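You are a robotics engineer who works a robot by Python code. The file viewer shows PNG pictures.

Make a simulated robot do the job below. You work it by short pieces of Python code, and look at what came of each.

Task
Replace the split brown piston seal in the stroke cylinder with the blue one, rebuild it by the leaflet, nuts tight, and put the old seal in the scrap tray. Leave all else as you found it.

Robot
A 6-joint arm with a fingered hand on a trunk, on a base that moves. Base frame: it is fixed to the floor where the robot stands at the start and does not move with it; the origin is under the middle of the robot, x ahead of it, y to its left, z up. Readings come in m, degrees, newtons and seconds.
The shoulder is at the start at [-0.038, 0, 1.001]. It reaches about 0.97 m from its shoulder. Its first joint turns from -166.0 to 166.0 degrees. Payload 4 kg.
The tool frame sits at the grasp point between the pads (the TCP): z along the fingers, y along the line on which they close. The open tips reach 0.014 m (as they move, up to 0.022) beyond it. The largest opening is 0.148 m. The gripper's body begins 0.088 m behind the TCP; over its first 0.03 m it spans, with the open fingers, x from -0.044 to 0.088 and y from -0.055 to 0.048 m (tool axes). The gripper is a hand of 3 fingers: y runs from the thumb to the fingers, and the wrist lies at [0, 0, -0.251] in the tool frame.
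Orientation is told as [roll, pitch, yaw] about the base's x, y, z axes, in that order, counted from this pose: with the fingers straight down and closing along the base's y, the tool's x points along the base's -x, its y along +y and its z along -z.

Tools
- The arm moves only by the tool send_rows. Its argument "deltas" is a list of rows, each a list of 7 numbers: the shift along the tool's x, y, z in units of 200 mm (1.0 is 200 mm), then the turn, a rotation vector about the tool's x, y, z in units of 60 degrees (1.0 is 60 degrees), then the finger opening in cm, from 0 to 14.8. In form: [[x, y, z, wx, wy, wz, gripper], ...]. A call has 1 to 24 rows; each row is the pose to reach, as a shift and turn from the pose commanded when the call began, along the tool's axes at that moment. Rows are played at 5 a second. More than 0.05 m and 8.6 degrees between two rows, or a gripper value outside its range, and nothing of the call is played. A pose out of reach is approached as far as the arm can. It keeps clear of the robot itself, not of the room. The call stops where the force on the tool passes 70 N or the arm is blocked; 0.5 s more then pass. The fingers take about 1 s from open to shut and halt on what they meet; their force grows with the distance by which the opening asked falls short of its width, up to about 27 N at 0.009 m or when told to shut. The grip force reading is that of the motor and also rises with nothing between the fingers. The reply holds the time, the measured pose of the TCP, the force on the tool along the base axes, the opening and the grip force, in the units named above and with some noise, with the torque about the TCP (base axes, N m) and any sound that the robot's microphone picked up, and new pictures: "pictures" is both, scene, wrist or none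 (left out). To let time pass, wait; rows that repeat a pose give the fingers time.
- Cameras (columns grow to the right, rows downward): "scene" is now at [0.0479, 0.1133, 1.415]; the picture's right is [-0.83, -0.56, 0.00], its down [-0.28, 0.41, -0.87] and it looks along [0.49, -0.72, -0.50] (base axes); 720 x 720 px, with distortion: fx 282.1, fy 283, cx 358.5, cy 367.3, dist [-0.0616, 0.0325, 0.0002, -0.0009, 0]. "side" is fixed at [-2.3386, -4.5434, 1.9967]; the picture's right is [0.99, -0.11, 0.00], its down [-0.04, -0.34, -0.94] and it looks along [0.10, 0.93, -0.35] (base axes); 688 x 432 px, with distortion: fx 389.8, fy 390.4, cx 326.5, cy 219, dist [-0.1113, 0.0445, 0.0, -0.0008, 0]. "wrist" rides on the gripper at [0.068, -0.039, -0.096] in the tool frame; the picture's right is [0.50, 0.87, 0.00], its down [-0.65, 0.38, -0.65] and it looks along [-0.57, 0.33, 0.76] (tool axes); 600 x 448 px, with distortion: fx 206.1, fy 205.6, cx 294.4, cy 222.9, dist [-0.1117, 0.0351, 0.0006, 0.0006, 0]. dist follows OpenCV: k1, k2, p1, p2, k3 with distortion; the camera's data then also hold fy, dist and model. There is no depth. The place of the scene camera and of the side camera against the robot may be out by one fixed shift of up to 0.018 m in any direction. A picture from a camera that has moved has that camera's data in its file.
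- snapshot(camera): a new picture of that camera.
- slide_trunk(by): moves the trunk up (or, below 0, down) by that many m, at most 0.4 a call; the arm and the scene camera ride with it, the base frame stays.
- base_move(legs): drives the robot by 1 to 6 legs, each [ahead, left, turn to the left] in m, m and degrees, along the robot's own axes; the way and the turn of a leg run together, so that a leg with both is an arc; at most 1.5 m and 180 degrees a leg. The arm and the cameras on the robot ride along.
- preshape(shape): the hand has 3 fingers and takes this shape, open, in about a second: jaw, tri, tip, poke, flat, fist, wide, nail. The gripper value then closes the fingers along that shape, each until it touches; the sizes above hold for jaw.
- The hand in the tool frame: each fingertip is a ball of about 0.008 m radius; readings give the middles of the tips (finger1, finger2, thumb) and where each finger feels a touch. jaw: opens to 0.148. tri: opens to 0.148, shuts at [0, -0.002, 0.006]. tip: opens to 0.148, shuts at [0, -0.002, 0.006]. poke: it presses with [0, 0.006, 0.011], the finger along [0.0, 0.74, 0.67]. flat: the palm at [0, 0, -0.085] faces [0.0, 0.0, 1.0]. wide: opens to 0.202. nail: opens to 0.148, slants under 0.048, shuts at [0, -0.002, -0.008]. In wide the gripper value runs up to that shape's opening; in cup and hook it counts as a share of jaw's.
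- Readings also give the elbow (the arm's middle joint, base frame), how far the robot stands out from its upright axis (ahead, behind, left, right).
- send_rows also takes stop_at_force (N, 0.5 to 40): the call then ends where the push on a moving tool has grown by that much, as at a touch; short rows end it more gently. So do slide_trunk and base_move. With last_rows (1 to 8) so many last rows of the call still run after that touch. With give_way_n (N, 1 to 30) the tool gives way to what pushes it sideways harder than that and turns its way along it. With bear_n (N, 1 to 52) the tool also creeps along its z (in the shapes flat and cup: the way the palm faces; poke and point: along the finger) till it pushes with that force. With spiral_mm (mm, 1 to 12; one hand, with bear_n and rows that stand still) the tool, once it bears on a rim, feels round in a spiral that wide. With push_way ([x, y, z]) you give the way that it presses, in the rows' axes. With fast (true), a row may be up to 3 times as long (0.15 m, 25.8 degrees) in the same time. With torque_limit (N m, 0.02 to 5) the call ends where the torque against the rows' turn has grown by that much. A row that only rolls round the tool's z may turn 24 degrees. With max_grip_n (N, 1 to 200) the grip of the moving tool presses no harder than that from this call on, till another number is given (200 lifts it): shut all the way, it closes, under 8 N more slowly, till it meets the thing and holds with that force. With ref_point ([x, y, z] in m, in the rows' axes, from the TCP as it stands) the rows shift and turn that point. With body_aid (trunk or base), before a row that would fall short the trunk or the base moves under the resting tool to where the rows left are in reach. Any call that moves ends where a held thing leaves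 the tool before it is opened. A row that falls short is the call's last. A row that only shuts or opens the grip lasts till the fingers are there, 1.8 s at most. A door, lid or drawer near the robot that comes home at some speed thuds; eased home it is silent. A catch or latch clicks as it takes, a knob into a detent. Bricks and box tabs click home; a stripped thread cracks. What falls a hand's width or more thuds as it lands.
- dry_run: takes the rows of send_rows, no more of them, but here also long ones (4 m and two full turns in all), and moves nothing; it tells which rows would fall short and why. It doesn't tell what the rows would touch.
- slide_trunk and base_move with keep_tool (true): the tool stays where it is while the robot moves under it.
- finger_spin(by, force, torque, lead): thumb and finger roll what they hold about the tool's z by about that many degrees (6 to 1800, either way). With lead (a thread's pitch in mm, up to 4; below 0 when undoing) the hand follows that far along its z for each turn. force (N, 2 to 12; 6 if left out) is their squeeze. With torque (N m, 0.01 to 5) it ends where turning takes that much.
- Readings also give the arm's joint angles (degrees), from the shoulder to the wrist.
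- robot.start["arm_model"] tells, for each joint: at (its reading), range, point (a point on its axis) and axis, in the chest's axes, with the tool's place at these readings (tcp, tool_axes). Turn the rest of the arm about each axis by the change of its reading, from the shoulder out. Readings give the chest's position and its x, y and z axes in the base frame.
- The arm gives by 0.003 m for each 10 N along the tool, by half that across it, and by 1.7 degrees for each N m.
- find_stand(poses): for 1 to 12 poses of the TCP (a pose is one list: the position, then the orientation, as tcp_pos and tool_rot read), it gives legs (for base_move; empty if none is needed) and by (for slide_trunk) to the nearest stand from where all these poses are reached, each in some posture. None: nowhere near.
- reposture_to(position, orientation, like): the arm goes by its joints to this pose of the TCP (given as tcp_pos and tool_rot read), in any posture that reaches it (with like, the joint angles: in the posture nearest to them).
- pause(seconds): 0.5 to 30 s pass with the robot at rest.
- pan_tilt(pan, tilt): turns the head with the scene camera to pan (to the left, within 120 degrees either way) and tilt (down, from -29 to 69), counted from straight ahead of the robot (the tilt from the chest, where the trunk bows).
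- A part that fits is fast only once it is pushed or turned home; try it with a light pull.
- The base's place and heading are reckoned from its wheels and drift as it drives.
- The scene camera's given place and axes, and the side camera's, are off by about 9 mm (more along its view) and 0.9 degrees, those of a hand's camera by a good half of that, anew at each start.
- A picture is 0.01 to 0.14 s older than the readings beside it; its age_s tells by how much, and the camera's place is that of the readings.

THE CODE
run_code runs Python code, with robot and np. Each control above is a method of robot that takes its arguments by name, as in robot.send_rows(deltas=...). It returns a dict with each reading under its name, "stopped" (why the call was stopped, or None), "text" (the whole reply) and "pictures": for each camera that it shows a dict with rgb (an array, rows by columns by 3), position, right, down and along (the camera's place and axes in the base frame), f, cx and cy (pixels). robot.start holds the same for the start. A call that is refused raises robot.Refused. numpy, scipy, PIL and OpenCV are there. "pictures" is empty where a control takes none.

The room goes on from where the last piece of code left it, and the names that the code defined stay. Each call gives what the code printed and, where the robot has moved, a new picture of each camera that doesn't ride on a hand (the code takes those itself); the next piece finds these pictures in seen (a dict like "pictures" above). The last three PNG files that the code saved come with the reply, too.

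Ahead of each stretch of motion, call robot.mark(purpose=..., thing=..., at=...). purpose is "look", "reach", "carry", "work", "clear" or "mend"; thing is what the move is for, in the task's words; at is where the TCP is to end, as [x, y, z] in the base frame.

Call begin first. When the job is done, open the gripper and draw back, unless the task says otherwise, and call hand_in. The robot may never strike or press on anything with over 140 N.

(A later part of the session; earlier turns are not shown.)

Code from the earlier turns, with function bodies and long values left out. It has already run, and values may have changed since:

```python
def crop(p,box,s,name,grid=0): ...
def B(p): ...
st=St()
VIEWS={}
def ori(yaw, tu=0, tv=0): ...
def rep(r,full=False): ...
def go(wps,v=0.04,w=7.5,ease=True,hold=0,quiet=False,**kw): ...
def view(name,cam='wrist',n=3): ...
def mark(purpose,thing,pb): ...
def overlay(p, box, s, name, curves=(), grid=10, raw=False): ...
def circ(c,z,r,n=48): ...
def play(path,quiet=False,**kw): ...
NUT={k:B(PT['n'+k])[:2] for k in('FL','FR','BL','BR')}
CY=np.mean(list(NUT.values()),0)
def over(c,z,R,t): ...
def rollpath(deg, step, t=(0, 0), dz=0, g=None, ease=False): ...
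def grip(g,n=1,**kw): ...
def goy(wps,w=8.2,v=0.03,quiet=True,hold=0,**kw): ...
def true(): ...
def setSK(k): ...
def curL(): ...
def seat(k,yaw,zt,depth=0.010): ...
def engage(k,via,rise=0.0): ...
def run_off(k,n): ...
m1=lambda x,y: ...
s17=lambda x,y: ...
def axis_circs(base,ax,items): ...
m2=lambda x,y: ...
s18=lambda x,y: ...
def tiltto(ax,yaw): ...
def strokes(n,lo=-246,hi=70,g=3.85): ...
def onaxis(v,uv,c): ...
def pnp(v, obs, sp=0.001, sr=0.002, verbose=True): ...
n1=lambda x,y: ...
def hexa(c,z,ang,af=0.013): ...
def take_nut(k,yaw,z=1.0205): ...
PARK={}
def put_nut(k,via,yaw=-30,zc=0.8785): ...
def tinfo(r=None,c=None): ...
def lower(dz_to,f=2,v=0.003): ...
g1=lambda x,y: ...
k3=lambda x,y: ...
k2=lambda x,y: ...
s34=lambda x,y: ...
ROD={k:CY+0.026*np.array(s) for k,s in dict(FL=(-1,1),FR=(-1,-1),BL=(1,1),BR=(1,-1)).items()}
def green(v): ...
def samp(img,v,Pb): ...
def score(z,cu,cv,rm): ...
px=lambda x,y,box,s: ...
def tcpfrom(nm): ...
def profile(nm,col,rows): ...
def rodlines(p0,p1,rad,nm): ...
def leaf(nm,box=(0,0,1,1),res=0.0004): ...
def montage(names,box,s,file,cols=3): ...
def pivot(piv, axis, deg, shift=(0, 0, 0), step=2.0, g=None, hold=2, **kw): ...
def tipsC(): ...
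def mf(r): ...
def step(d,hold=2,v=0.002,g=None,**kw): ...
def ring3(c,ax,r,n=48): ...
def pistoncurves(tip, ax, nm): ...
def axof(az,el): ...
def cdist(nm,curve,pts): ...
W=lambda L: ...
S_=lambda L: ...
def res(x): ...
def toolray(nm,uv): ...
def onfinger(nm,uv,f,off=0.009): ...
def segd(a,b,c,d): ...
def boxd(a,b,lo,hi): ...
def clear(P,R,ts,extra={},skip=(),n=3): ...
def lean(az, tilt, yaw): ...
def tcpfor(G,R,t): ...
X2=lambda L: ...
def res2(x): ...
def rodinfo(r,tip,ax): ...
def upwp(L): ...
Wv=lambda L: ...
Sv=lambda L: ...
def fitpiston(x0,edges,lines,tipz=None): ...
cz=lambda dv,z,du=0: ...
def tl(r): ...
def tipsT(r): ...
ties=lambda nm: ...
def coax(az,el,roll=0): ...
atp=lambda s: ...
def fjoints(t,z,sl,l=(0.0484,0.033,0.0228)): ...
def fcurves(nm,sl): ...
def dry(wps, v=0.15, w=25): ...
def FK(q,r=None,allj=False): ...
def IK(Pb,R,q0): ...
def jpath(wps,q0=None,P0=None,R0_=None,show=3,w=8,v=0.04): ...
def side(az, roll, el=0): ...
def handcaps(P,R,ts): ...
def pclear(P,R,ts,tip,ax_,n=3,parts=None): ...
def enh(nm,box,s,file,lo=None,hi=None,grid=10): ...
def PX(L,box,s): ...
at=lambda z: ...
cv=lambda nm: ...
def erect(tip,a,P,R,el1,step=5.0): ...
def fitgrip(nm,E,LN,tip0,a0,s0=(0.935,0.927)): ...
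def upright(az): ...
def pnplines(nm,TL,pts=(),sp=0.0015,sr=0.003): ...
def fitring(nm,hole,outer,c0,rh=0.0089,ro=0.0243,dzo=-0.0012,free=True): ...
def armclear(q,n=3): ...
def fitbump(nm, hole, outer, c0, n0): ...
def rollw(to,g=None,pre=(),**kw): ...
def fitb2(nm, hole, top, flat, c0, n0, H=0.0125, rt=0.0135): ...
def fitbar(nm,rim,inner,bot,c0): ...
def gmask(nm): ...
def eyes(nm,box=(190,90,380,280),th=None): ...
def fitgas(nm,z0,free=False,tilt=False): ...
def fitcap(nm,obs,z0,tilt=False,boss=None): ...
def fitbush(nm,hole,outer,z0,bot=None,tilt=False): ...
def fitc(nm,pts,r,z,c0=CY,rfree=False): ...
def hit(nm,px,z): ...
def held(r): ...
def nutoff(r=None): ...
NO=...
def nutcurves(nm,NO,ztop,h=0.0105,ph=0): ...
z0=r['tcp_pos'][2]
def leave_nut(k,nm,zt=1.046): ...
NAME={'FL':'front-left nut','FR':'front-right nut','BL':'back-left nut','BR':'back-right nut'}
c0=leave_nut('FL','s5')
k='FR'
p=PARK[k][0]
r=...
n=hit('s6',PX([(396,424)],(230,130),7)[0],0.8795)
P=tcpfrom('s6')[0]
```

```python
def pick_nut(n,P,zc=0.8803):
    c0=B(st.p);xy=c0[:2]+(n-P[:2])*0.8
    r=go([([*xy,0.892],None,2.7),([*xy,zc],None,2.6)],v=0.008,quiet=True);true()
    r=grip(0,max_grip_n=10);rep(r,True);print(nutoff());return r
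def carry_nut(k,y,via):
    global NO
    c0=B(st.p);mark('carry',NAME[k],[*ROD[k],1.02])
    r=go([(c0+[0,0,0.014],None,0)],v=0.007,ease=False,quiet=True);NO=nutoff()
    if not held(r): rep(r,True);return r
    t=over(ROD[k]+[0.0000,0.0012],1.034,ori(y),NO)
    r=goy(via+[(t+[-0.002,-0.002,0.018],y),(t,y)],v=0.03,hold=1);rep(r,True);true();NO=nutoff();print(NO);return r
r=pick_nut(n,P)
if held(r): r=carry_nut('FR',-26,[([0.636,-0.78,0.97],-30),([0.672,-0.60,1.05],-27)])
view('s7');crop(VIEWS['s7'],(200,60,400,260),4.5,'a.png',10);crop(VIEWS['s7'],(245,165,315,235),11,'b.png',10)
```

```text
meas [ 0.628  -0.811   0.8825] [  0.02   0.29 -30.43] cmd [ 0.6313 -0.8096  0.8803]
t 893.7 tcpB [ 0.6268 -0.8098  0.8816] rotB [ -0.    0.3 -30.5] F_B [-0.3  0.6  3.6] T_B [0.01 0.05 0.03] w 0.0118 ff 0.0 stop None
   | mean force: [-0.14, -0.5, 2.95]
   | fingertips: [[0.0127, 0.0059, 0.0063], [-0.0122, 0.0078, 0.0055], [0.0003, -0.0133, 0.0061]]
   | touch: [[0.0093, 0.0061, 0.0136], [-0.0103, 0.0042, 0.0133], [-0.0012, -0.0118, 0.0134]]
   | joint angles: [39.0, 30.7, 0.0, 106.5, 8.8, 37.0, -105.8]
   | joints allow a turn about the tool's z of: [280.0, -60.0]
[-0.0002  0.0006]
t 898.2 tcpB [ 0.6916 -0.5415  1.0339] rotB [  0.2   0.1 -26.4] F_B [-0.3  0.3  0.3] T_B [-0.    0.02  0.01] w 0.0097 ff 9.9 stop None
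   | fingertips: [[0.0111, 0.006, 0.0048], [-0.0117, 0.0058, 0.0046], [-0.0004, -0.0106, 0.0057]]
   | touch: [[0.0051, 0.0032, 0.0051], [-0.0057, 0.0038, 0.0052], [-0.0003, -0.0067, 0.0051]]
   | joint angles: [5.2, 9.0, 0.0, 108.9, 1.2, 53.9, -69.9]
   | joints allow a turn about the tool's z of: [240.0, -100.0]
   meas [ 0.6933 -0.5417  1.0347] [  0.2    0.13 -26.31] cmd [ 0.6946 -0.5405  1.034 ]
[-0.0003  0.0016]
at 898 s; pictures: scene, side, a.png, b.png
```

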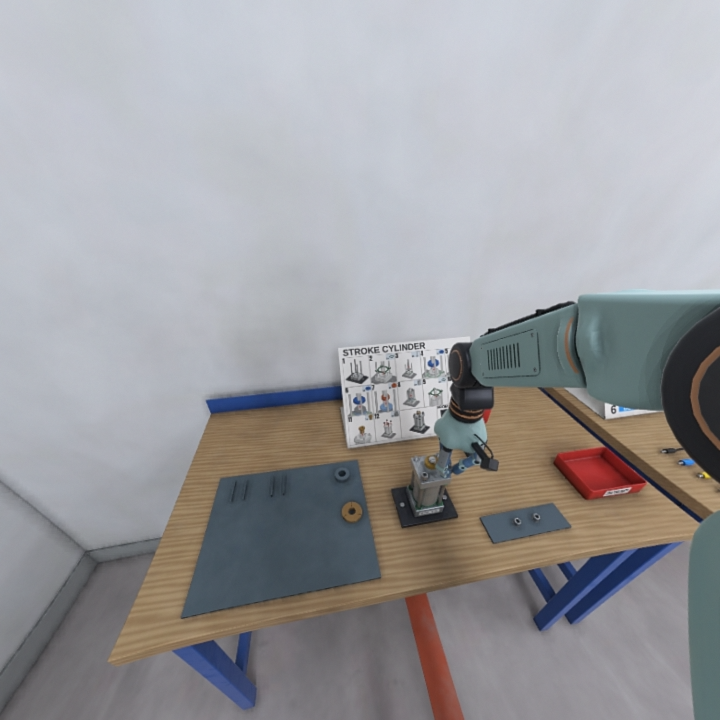

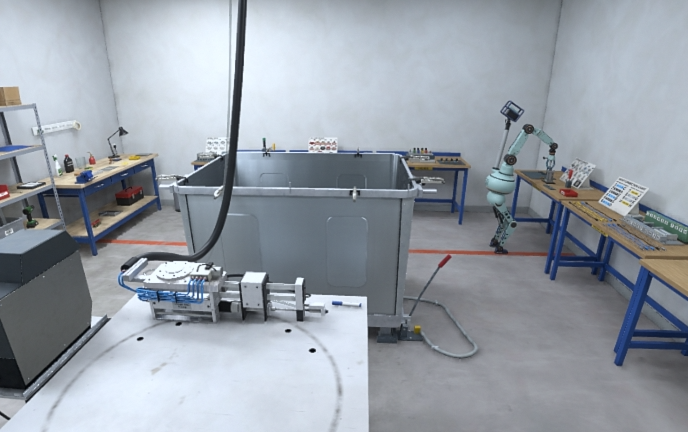

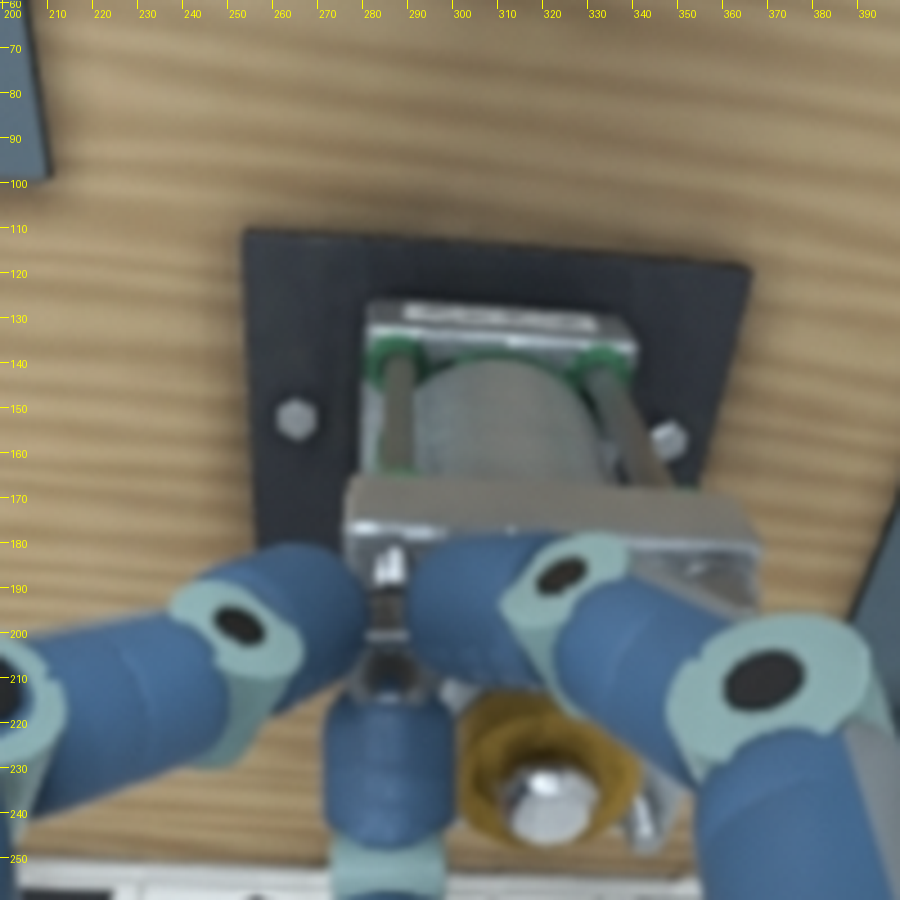

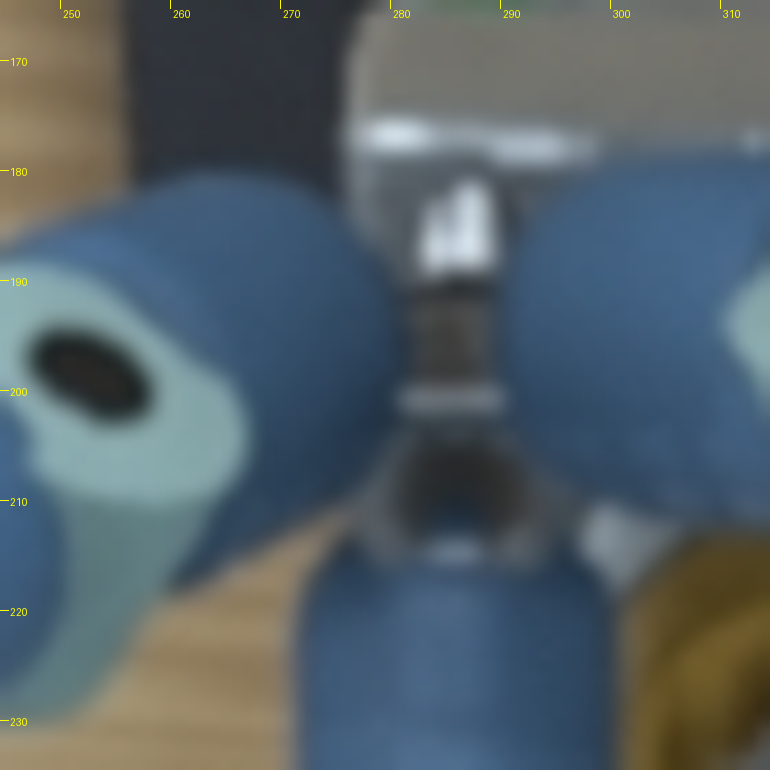

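```python
o3=(200,60)
q=PX([(753,267),(243,229),(297,420),(669,440),(648,840)],o3,4.5)
pnp('s7',[('plFL',q[0]),('plFR',q[1]),('boltR',q[2]),('boltL',q[3]),([*ROD['BL'],1.012],q[4])])
overlay('s7',(245,165,315,235),11,'b.png',nutcurves('s7',NO,0.003)+[circ(ROD['FR'],1.012,0.0032),circ(ROD['FR'],1.003,0.0047)]);print(ROD['FR'])
```

```text
s7 dv [-0.9 -0.3 -0.1] [ 0.01 -0.06  0.01] res [[0.3, 0.2], [-0.4, 0.1], [0.1, -0.4], [-0.2, 0.1], [0.0, -0.1]]
nut top [ 0.6946 -0.5413  1.0314] bottom [ 0.6946 -0.5412  1.0209]
[ 0.6955 -0.5403]
at 898 s; pictures: b.png
```

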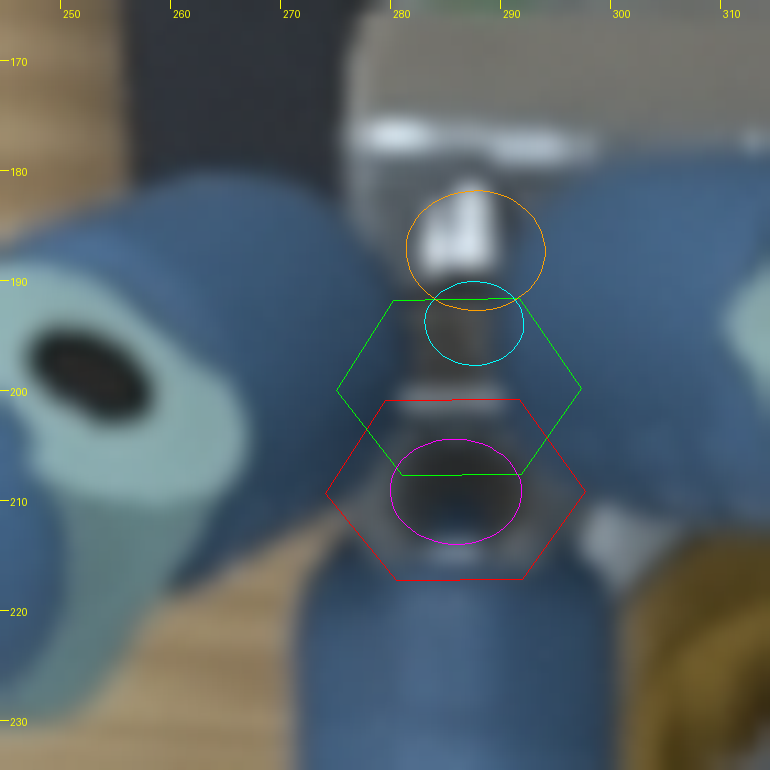

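```python
def set_nut(k,d,nm):
    c0=B(st.p);xy=c0[:2]+d
    r=go([([*xy,1.030],None),([*xy,1.016],None)],v=0.002,ease=False,stop_at_force=2,quiet=True);rep(r);P,R=true();view(nm)
    return r,B(P)[2]
def start_nut(k,deg=-30):
    mark('work',NAME[k],B(st.p))
    r=play(rollpath(deg,6,NO),bear_n=2,quiet=True);st.yaw+=deg;rep(r);z0=r['tcp_pos'][2]
    r=go([(B(st.p)+[0,0,0.005],None)],v=0.0015,ease=False,stop_at_force=3,quiet=True);rep(r);print('rose',r['tcp_pos'][2]-z0);return r
r,z=set_nut('FR',np.array([0.0006,0.0004]),'s8')
if r['stopped'] and z<1.0228: r=start_nut('FR');view('s9');montage(['s8','s9'],(245,165,315,235),8,'a.png',2)
else: crop(VIEWS['s8'],(245,165,315,235),11,'a.png',10)
```

```text
t 900.5 tcpB [ 0.6945 -0.5411  1.0211] rotB [  0.2   0.1 -26.4] F_B [-0.5  0.6 -2.4] T_B [-0.01  0.04 -0.03] w 0.0097 ff 10.3 stop stopped in row 9: the force on the tool changed by as much as was asked; the commanded pose now lies on the row's line, as far along as the tool got
   | touch: [[0.0058, 0.0025, 0.005], [-0.0056, 0.0045, 0.0055], [0.0005, -0.0061, 0.005]]
   | joints allow a turn about the tool's z of: [240.0, -100.0]
   | stopped in row 9: the force on the tool changed by as much as was asked; the commanded pose now lies on the row's line, as far along as the tool got
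   meas [ 0.6952 -0.5419  1.0213] [  0.22   0.12 -26.32] cmd [ 0.6952 -0.5401  1.0211]
t 902.0 tcpB [ 0.6921 -0.5399  1.02  ] rotB [  0.    0.  -56.6] F_B [-0.  -2.1  2.9] T_B [-0.    0.02  0.01] w 0.0098 ff 10.3 stop None
   | touch: [[0.0059, 0.0032, 0.0049], [-0.0064, 0.0034, 0.0047], [-0.0007, -0.0061, 0.0047]]
   | joints allow a turn about the tool's z of: [210.0, -130.0]
t 903.2 tcpB [ 0.6918 -0.5401  1.0205] rotB [ -0.    0.2 -56.4] F_B [ 0.6 -1.1 -0.5] T_B [-0.   -0.04  0.02] w 0.0105 ff 9.5 stop stopped in row 3: the force on the tool changed by as much as was asked; the commanded pose now lies on the row's line, as far along as the tool got
   | touch: [[0.0064, 0.0044, 0.0053], [-0.0067, 0.0035, 0.0048], [0.0004, -0.0051, 0.0057]]
   | joints allow a turn about the tool's z of: [210.0, -130.0]
   | stopped in row 3: the force on the tool changed by as much as was asked; the commanded pose now lies on the row's line, as far along as the tool got
rose 0.0004999999999999449
at 903 s; pictures: scene, side, a.png
```

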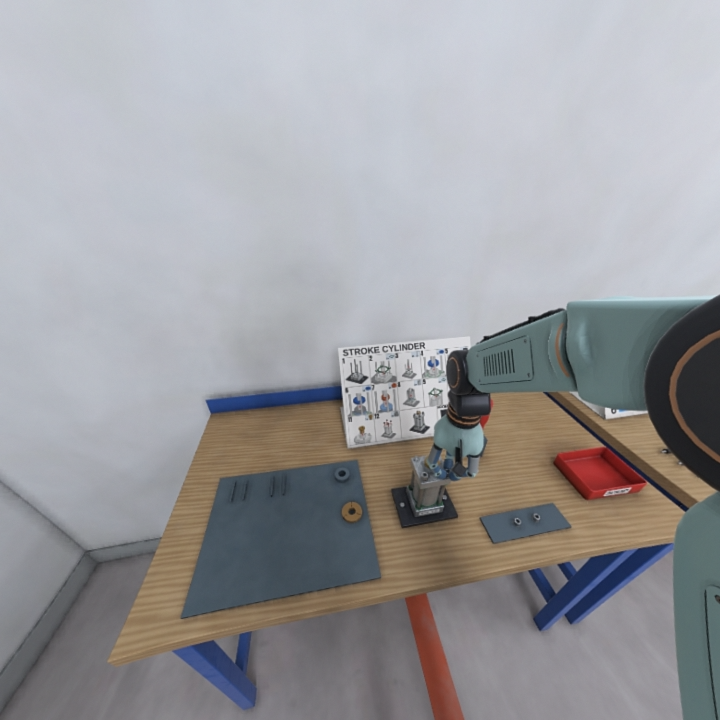

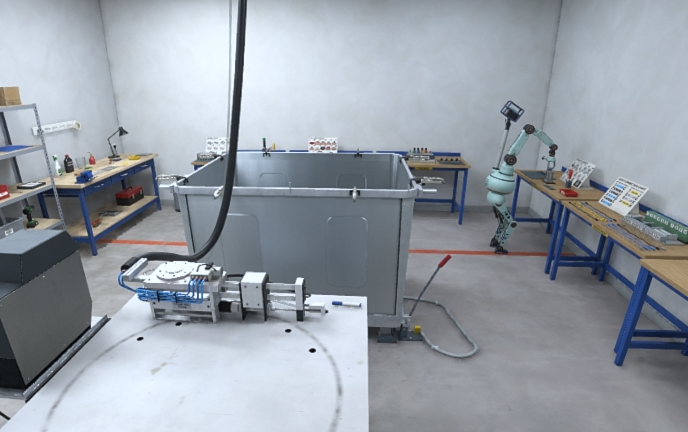

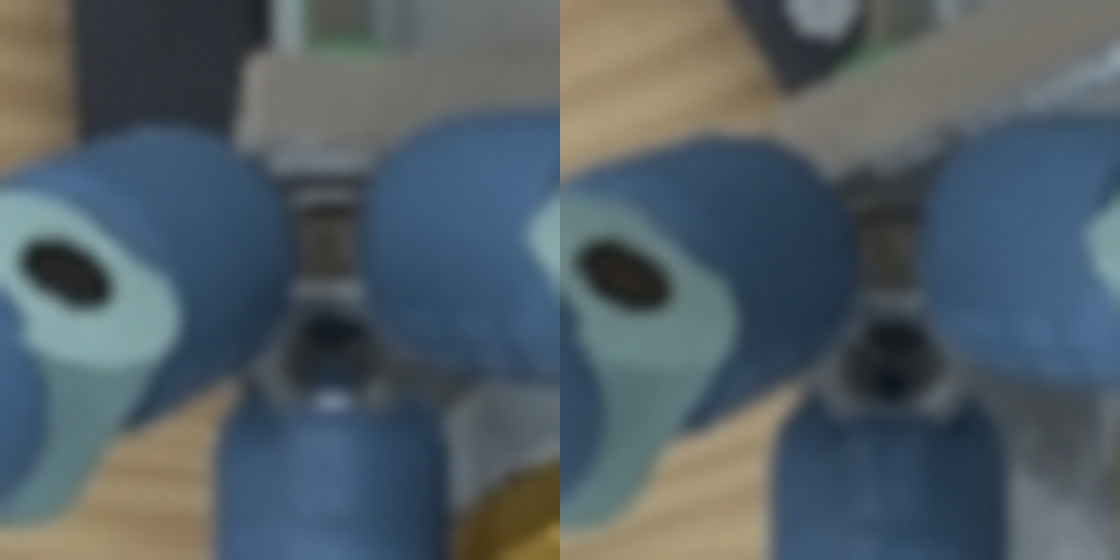

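```python
c0=leave_nut('FR','s9')
k='BR';p=PARK[k][0];mark('reach',NAME[k],p)
r=goy([([c0[0]-0.001,c0[1]-0.001,1.044],-54,2.3),([0.67,-0.60,1.04],-30,2.5),([p[0]+0.005,p[1]+0.012,0.95],24,2.7),([p[0]+0.0015,p[1]+0.0003,0.903],30,2.7)],v=0.035,hold=1);rep(r,True);true()
view('s10');overlay('s10',(230,130,350,250),7,'a.png',[circ(p,0.8795,0.0065),circ(p,0.8795,0.004)])
view('s10s','scene',4);crop(VIEWS['s10s'],(395,440,475,520),8,'c.png',10)
```

```text
touch None 0.0228
t 907.7 tcpB [ 0.626  -0.7589  0.9012] rotB [ 0.4  0.  29.8] F_B [-0.2 -0.5  0.7] T_B [ 0.   -0.02  0.  ] w 0.0256 ff 0.0 stop None
   | fingertips: [[0.018, 0.0099, 0.0061], [-0.0182, 0.0115, 0.0064], [0.0003, -0.0214, 0.0068]]
   | joint angles: [34.4, 24.9, 0.0, 112.5, 8.2, 36.5, -160.9]
   | joints allow a turn about the tool's z of: [330.0, -10.0]
   meas [ 0.6279 -0.7595  0.902 ] [ 0.4   0.03 29.84] cmd [ 0.6313 -0.7595  0.903 ]
at 908 s; pictures: scene, side, a.png, c.png
```

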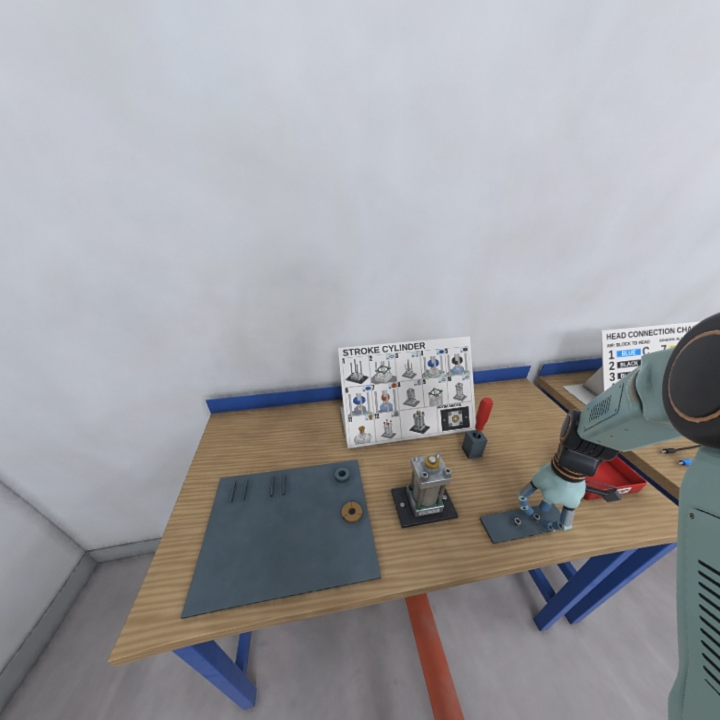

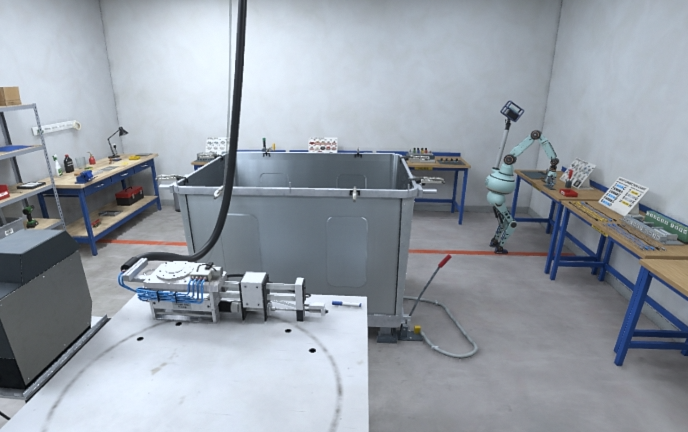

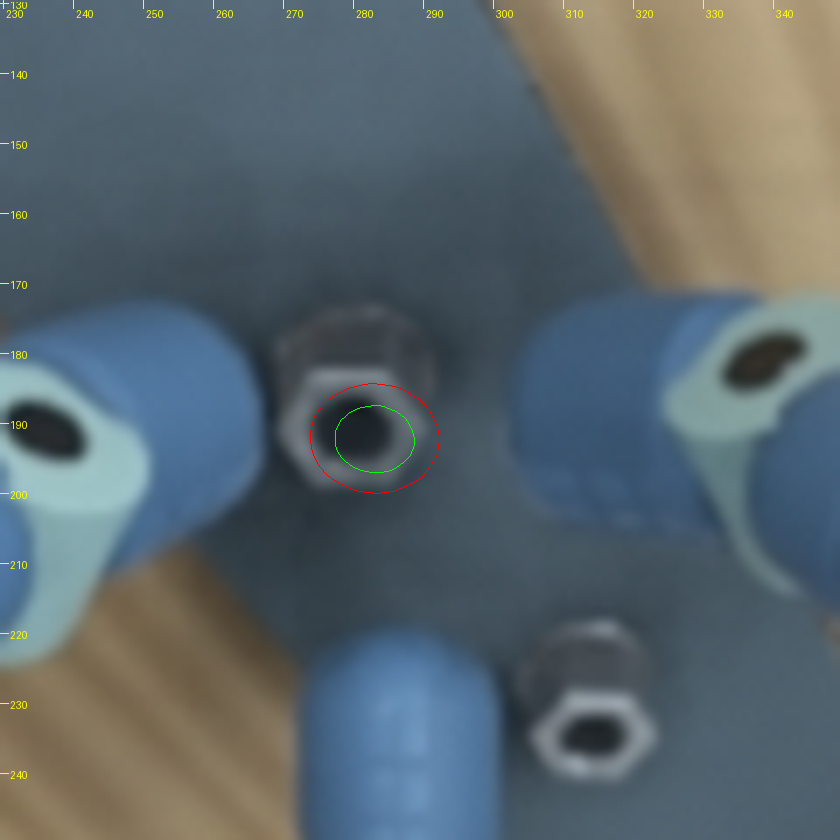

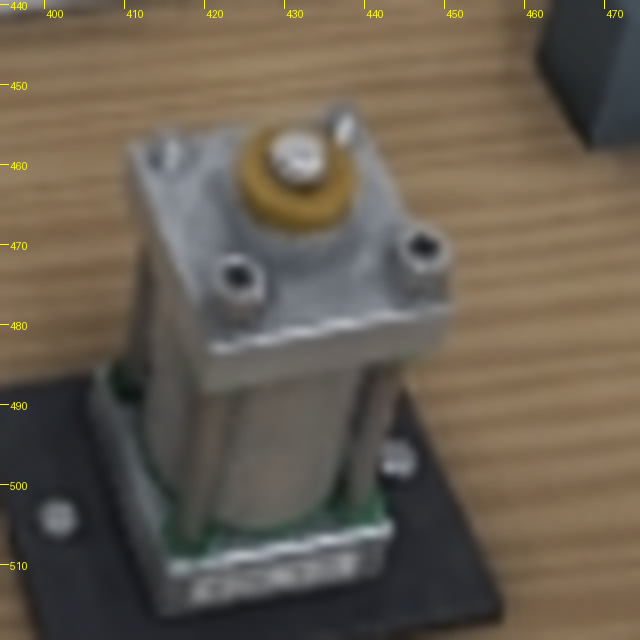

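```python
n=hit('s10',PX([(351,428)],(230,130),7)[0],0.8795);P=tcpfrom('s10')[0];print(n,P)
r=pick_nut(n,P,0.8818)
if held(r): r=carry_nut('BR',63,[([0.642,-0.735,0.97],31),([0.715,-0.60,1.05],48)])
view('s11');crop(VIEWS['s11'],(180,60,400,280),4,'a.png',10);crop(VIEWS['s11'],(245,165,315,235),11,'b.png',10)
```

```text
[ 0.6311 -0.7622] [ 0.6286 -0.7598  0.9019]
   meas [ 0.6314 -0.7618  0.8822] [ 0.32  0.   29.73] cmd [ 0.6333 -0.7614  0.8818]
t 910.3 tcpB [ 0.6304 -0.7606  0.8809] rotB [ 0.4  0.  29.7] F_B [ 0.6 -0.1  0.7] T_B [-0.03 -0.02  0.03] w 0.0081 ff 9.5 stop None
   | mean force: [0.29, -0.44, 1.58]
   | fingertips: [[0.011, 0.0063, 0.0061], [-0.011, 0.0057, 0.0061], [-0.0001, -0.0099, 0.0064]]
   | touch: [[0.0056, 0.0026, 0.0064], [-0.0055, 0.0039, 0.0054], [-0.0002, -0.0051, 0.0058]]
   | joint angles: [34.1, 27.5, 0.0, 112.1, 8.6, 34.1, -161.2]
   | joints allow a turn about the tool's z of: [330.0, -10.0]
[0.0001 0.0019]
t 914.5 tcpB [ 0.748  -0.5404  1.0334] rotB [ 0.1 -0.3 62.7] F_B [ 0.2 -0.3 -0.3] T_B [0.01 0.05 0.  ] w 0.0082 ff 10.0 stop None
   | fingertips: [[0.011, 0.0063, 0.0061], [-0.011, 0.0057, 0.0061], [-0.0001, -0.0099, 0.0064]]
   | touch: [[0.0055, 0.0025, 0.0052], [-0.0059, 0.0034, 0.006], [-0.0003, -0.0053, 0.0059]]
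   | joint angles: [4.4, 16.3, 0.0, 97.6, 1.0, 57.7, -158.0]
   | joints allow a turn about the tool's z of: [330.0, -10.0]
   meas [ 0.749  -0.5413  1.0339] [ 0.03 -0.25 62.8 ] cmd [ 0.7492 -0.5399  1.034 ]
[0.0001 0.0019]
at 915 s; pictures: scene, side, a.png, b.png
```

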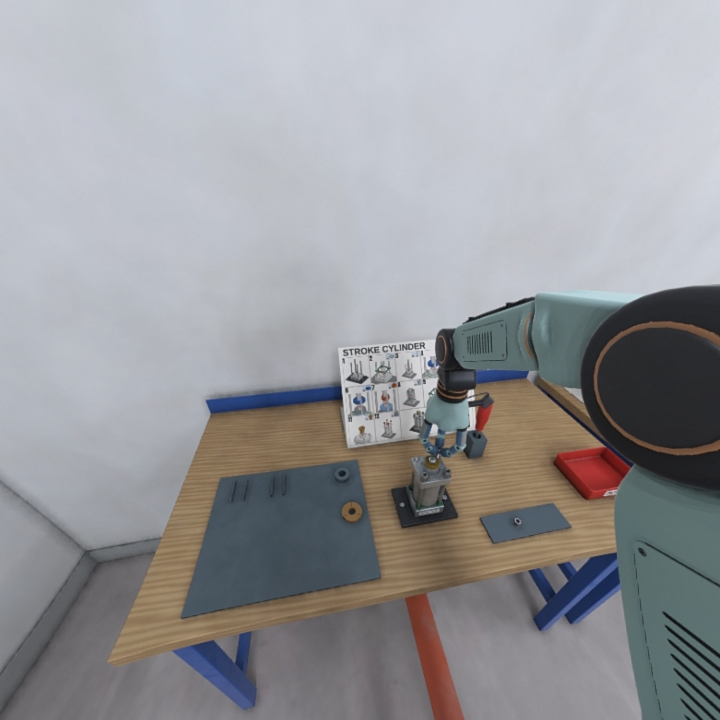

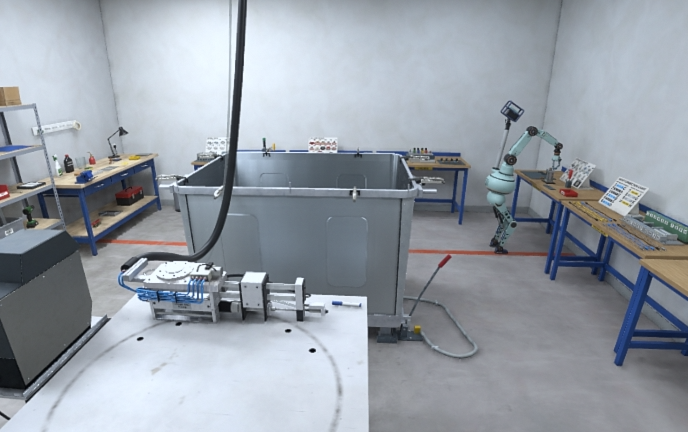

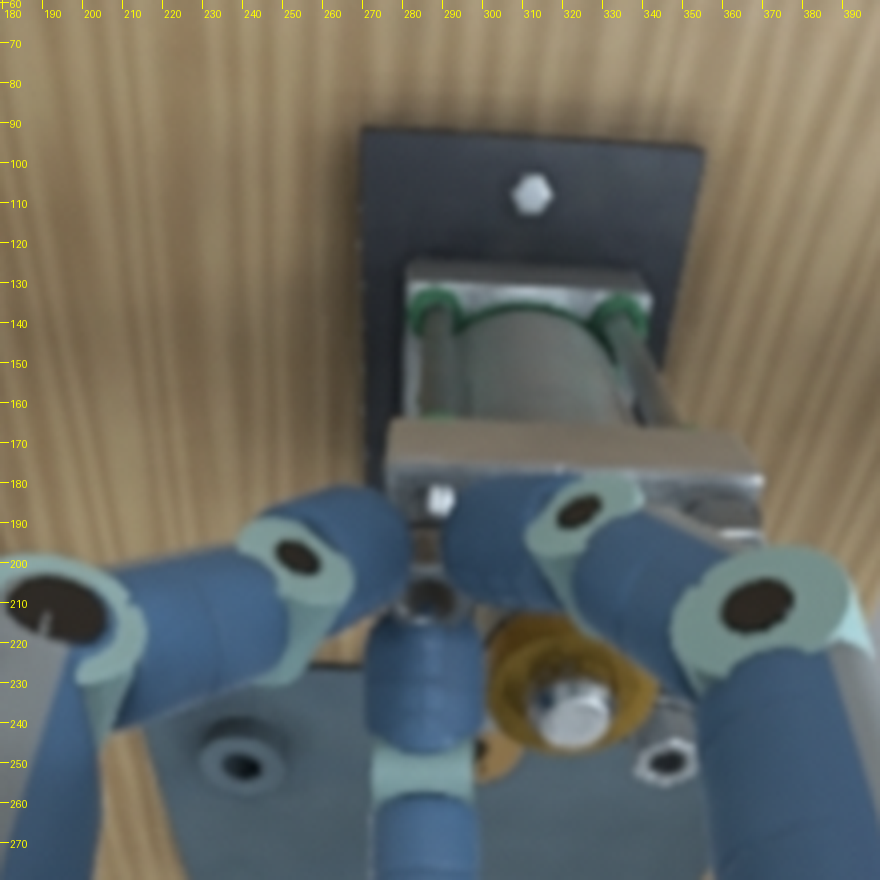

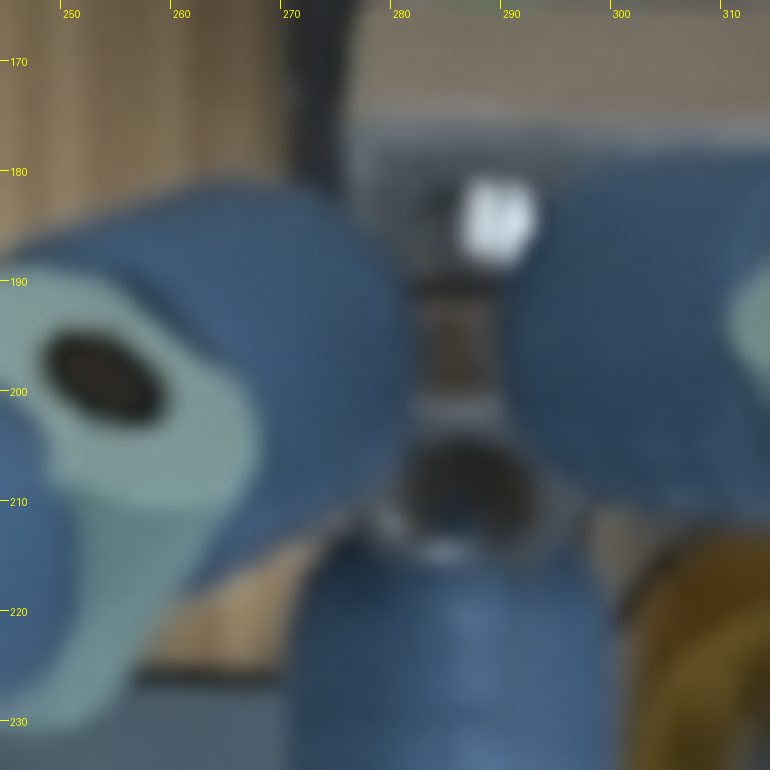

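```python
o3=(180,60)
q=PX([(361,126),(707,147),(533,193),(667,762),(574,721)],o3,4)
pnp('s11',[('plBR',q[0]),('plFR',q[1]),('boltR',q[2]),([*NUT['FL'],1.018],q[3]),([*CY,1.031],q[4])])
overlay('s11',(245,150,315,235),10,'b.png',nutcurves('s11',NO,0.003)+[circ(NUT['BR'],1.012,0.0032),circ(NUT['BR'],1.003,0.0047)]+list(rodlines(np.array([*NUT['BR'],0.9]),np.array([*NUT['BR'],0.98]),0.004,'s11')));print(ROD['BR'],NUT['BR'])
```

```text
s11 dv [-0.4  0.4  1.1] [-0.1   0.01  0.15] res [[0.3, -0.2], [-0.0, 0.1], [-0.0, 0.3], [0.2, 0.5], [-0.8, -0.5]]
nut top [ 0.7476 -0.5397  1.03  ] bottom [ 0.7476 -0.5397  1.0195]
[ 0.7475 -0.5403] [ 0.7479 -0.5406]
at 915 s; pictures: b.png
```

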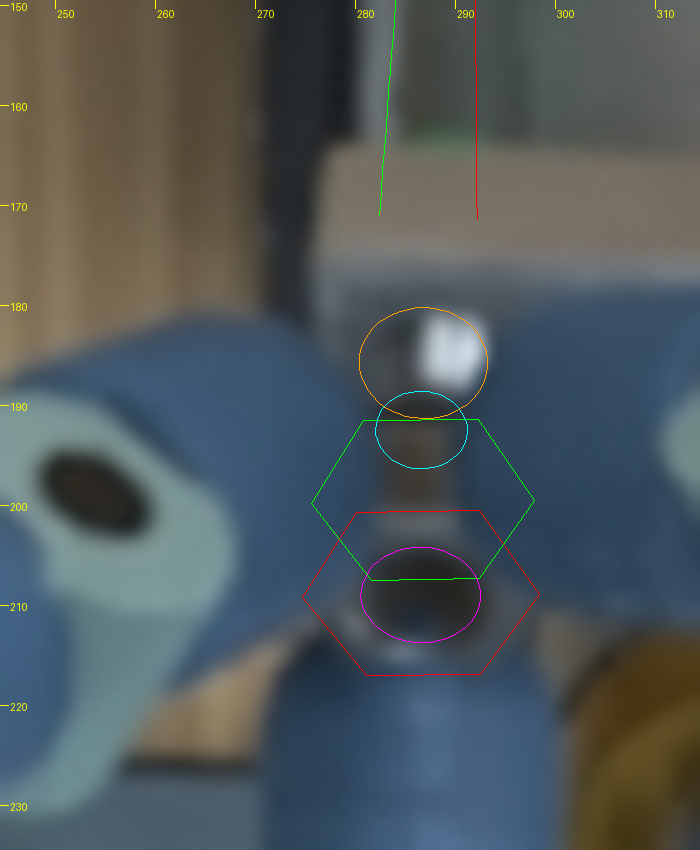

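```python
r,z=set_nut('BR',np.array([-0.0005,-0.0006]),'s12')
if r['stopped'] and z<1.0228: r=start_nut('BR',-26);view('s13');montage(['s12','s13'],(245,165,315,235),8,'a.png',2)
else: crop(VIEWS['s12'],(245,165,315,235),11,'a.png',10)
```

```text
t 916.9 tcpB [ 0.7471 -0.5403  1.0214] rotB [ 0.1 -0.4 62.7] F_B [ 0.6 -0.2 -1.1] T_B [-0.    0.02  0.  ] w 0.0082 ff 9.8 stop stopped in row 9: the force on the tool changed by as much as was asked; the commanded pose now lies on the row's line, as far along as the tool got
   | touch: [[0.0064, 0.0026, 0.0063], [-0.0054, 0.0036, 0.0059], [-0.0001, -0.0052, 0.0063]]
   | joints allow a turn about the tool's z of: [330.0, -10.0]
   | stopped in row 9: the force on the tool changed by as much as was asked; the commanded pose now lies on the row's line, as far along as the tool got
   meas [ 0.7484 -0.5408  1.0223] [ 0.   -0.31 62.75] cmd [ 0.7487 -0.5405  1.0214]
t 918.2 tcpB [ 0.7459 -0.5405  1.0205] rotB [ 0.2 -0.3 36.6] F_B [0.8 0.5 2.3] T_B [-0.01 -0.01  0.01] w 0.0081 ff 9.8 stop None
   | touch: [[0.0055, 0.0037, 0.0044], [-0.0056, 0.0023, 0.0056], [-0.0004, -0.0049, 0.0065]]
   | joints allow a turn about the tool's z of: [300.0, -40.0]
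t 919.5 tcpB [ 0.7459 -0.5405  1.021 ] rotB [ 0.2 -0.2 36.7] F_B [ 0.8  0.2 -1. ] T_B [-0.   -0.03  0.01] w 0.008 ff 10.2 stop stopped in row 4: the force on the tool changed by as much as was asked; the commanded pose now lies on the row's line, as far along as the tool got
   | touch: [[0.0059, 0.003, 0.0058], [-0.0061, 0.0028, 0.0059], [0.0006, -0.0043, 0.0054]]
   | joints allow a turn about the tool's z of: [300.0, -40.0]
   | stopped in row 4: the force on the tool changed by as much as was asked; the commanded pose now lies on the row's line, as far along as the tool got
rose 0.0004999999999999449
at 919 s; pictures: scene, side, a.png
```

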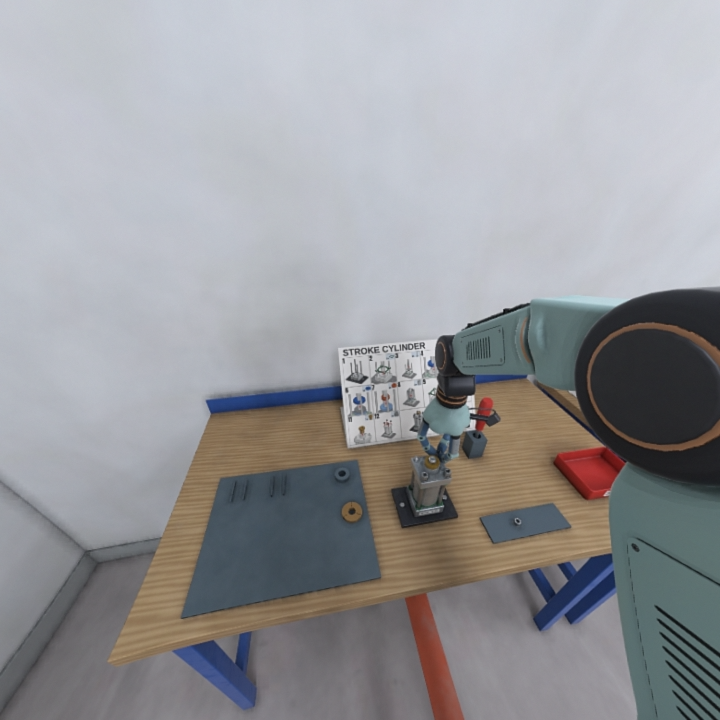

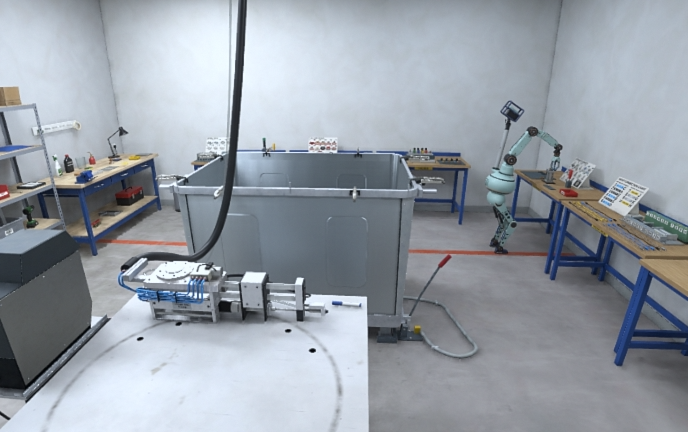

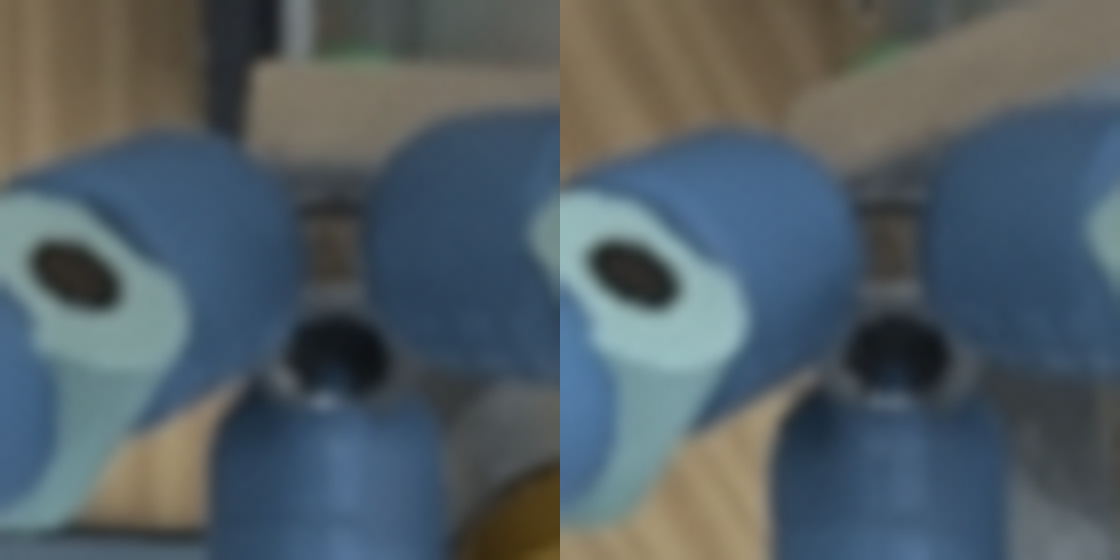

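```python
c0=leave_nut('BR','s13')
k='BL';p=PARK[k][0];mark('reach',NAME[k],p)
r=goy([([c0[0]+0.001,c0[1]-0.001,1.046],37,2.3),([0.71,-0.60,1.045],34,2.5),([p[0]+0.008,p[1]+0.008,0.95],30,2.7),([p[0]+0.003,p[1]-0.001,0.903],30,2.7)],v=0.035,hold=1);rep(r,True);true()
view('s14');overlay('s14',(230,130,350,250),7,'a.png',[circ(p,0.8795,0.0065),circ(p,0.8795,0.004)])
view('s14s','scene',4);crop(VIEWS['s14s'],(395,440,475,520),8,'c.png',10)
```

```text
touch None 0.0222
t 922.8 tcpB [ 0.6308 -0.7089  0.9009] rotB [ 0.4 -0.3 29.7] F_B [ 0.7 -0.4  0.7] T_B [-0.02  0.01 -0.01] w 0.0259 ff 0.1 stop None
   | fingertips: [[0.0174, 0.0108, 0.0054], [-0.0185, 0.0099, 0.0061], [-0.0002, -0.0211, 0.0064]]
   | joint angles: [28.7, 22.0, 0.0, 117.2, 7.8, 33.9, -155.1]
   | joints allow a turn about the tool's z of: [320.0, -10.0]
   meas [ 0.6327 -0.7098  0.9018] [ 0.33 -0.26 29.77] cmd [ 0.6333 -0.711   0.903 ]
at 923 s; pictures: scene, side, a.png, c.png
```

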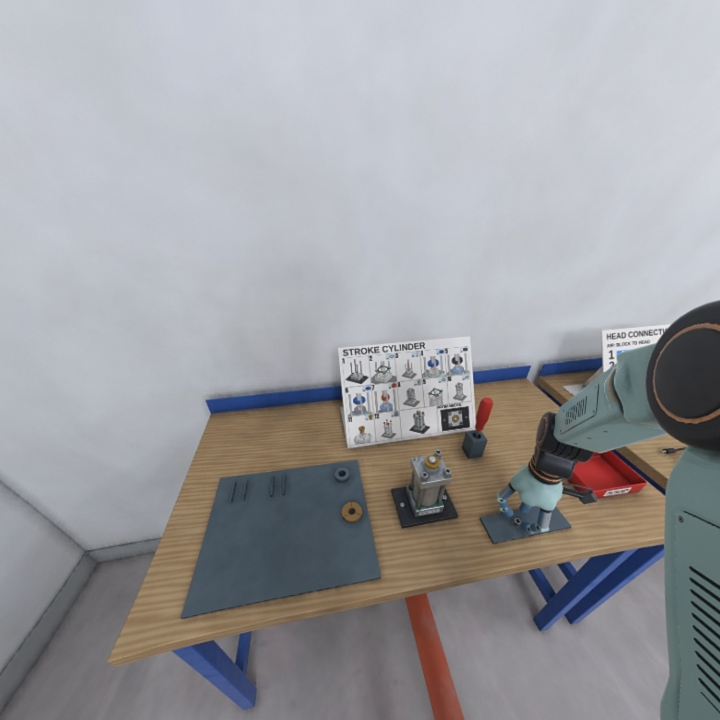

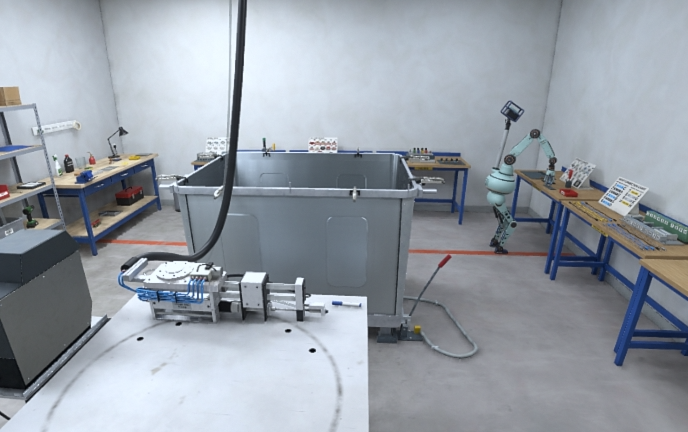

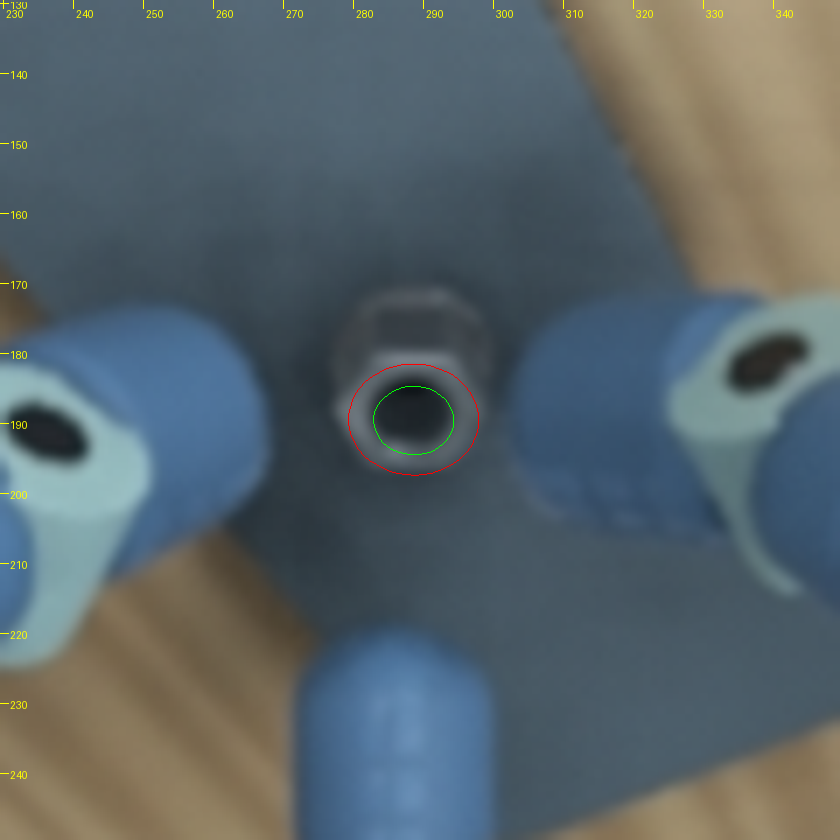

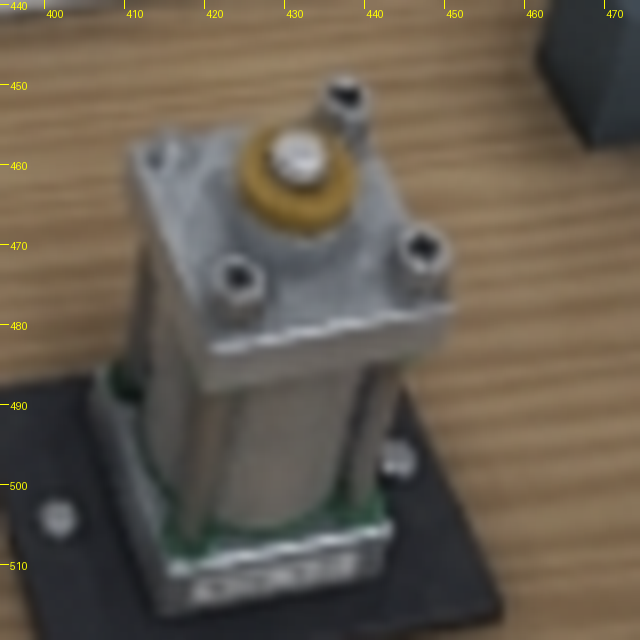

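```python
n=hit('s14',PX([(413,412)],(230,130),7)[0],0.8795);P=tcpfrom('s14')[0];print(n,P)
r=pick_nut(n,P,0.882)
if held(r): r=carry_nut('BL',34,[([0.642,-0.69,0.97],30),([0.69,-0.59,1.058],32),([0.728,-0.515,1.064],33)])
view('s15');crop(VIEWS['s15'],(180,60,400,280),4,'a.png',10);crop(VIEWS['s15'],(245,165,315,235),11,'b.png',10)
```

```text
[ 0.6298 -0.711 ] [ 0.6335 -0.7102  0.9019]
   meas [ 0.6286 -0.7103  0.8813] [ 0.35 -0.26 29.75] cmd [ 0.6303 -0.7116  0.882 ]
t 924.8 tcpB [ 0.6276 -0.7107  0.8809] rotB [ 0.4 -0.3 29.7] F_B [0.4 1.  4.5] T_B [0.04 0.01 0.03] w 0.0056 ff 6.4 stop None
   | mean force: [0.09, -0.08, 0.84]
   | fingertips: [[0.0116, 0.0071, 0.0071], [-0.0111, 0.0073, 0.0063], [0.0004, -0.0123, 0.0078]]
   | touch: [[0.008, 0.0048, 0.0099], [-0.0093, 0.0038, 0.0134], [0.0001, -0.0057, 0.0072]]
   | joint angles: [28.9, 24.2, 0.0, 118.0, 8.5, 30.9, -156.1]
   | joints allow a turn about the tool's z of: [330.0, -10.0]
[0.0002 0.0008]
t 929.0 tcpB [ 0.7468 -0.4882  1.0331] rotB [ 0.2  0.1 33.7] F_B [-0.4 -0.1  0.5] T_B [-0.02  0.01  0.01] w 0.0111 ff 10.1 stop None
   | fingertips: [[0.0107, 0.0067, 0.0052], [-0.01, 0.0065, 0.005], [0.0002, -0.0109, 0.0057]]
   | touch: [[0.0058, 0.0025, 0.0049], [-0.0053, 0.0031, 0.0052], [0.0003, -0.006, 0.0052]]
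   | joint angles: [-2.0, 16.2, 0.0, 97.9, -0.2, 57.8, -122.0]
   | joints allow a turn about the tool's z of: [290.0, -50.0]
   meas [ 0.7477 -0.4885  1.0341] [ 0.18  0.1  33.75] cmd [ 0.7484 -0.4877  1.034 ]
[0.0004 0.0009]
at 929 s; pictures: scene, side, a.png, b.png
```

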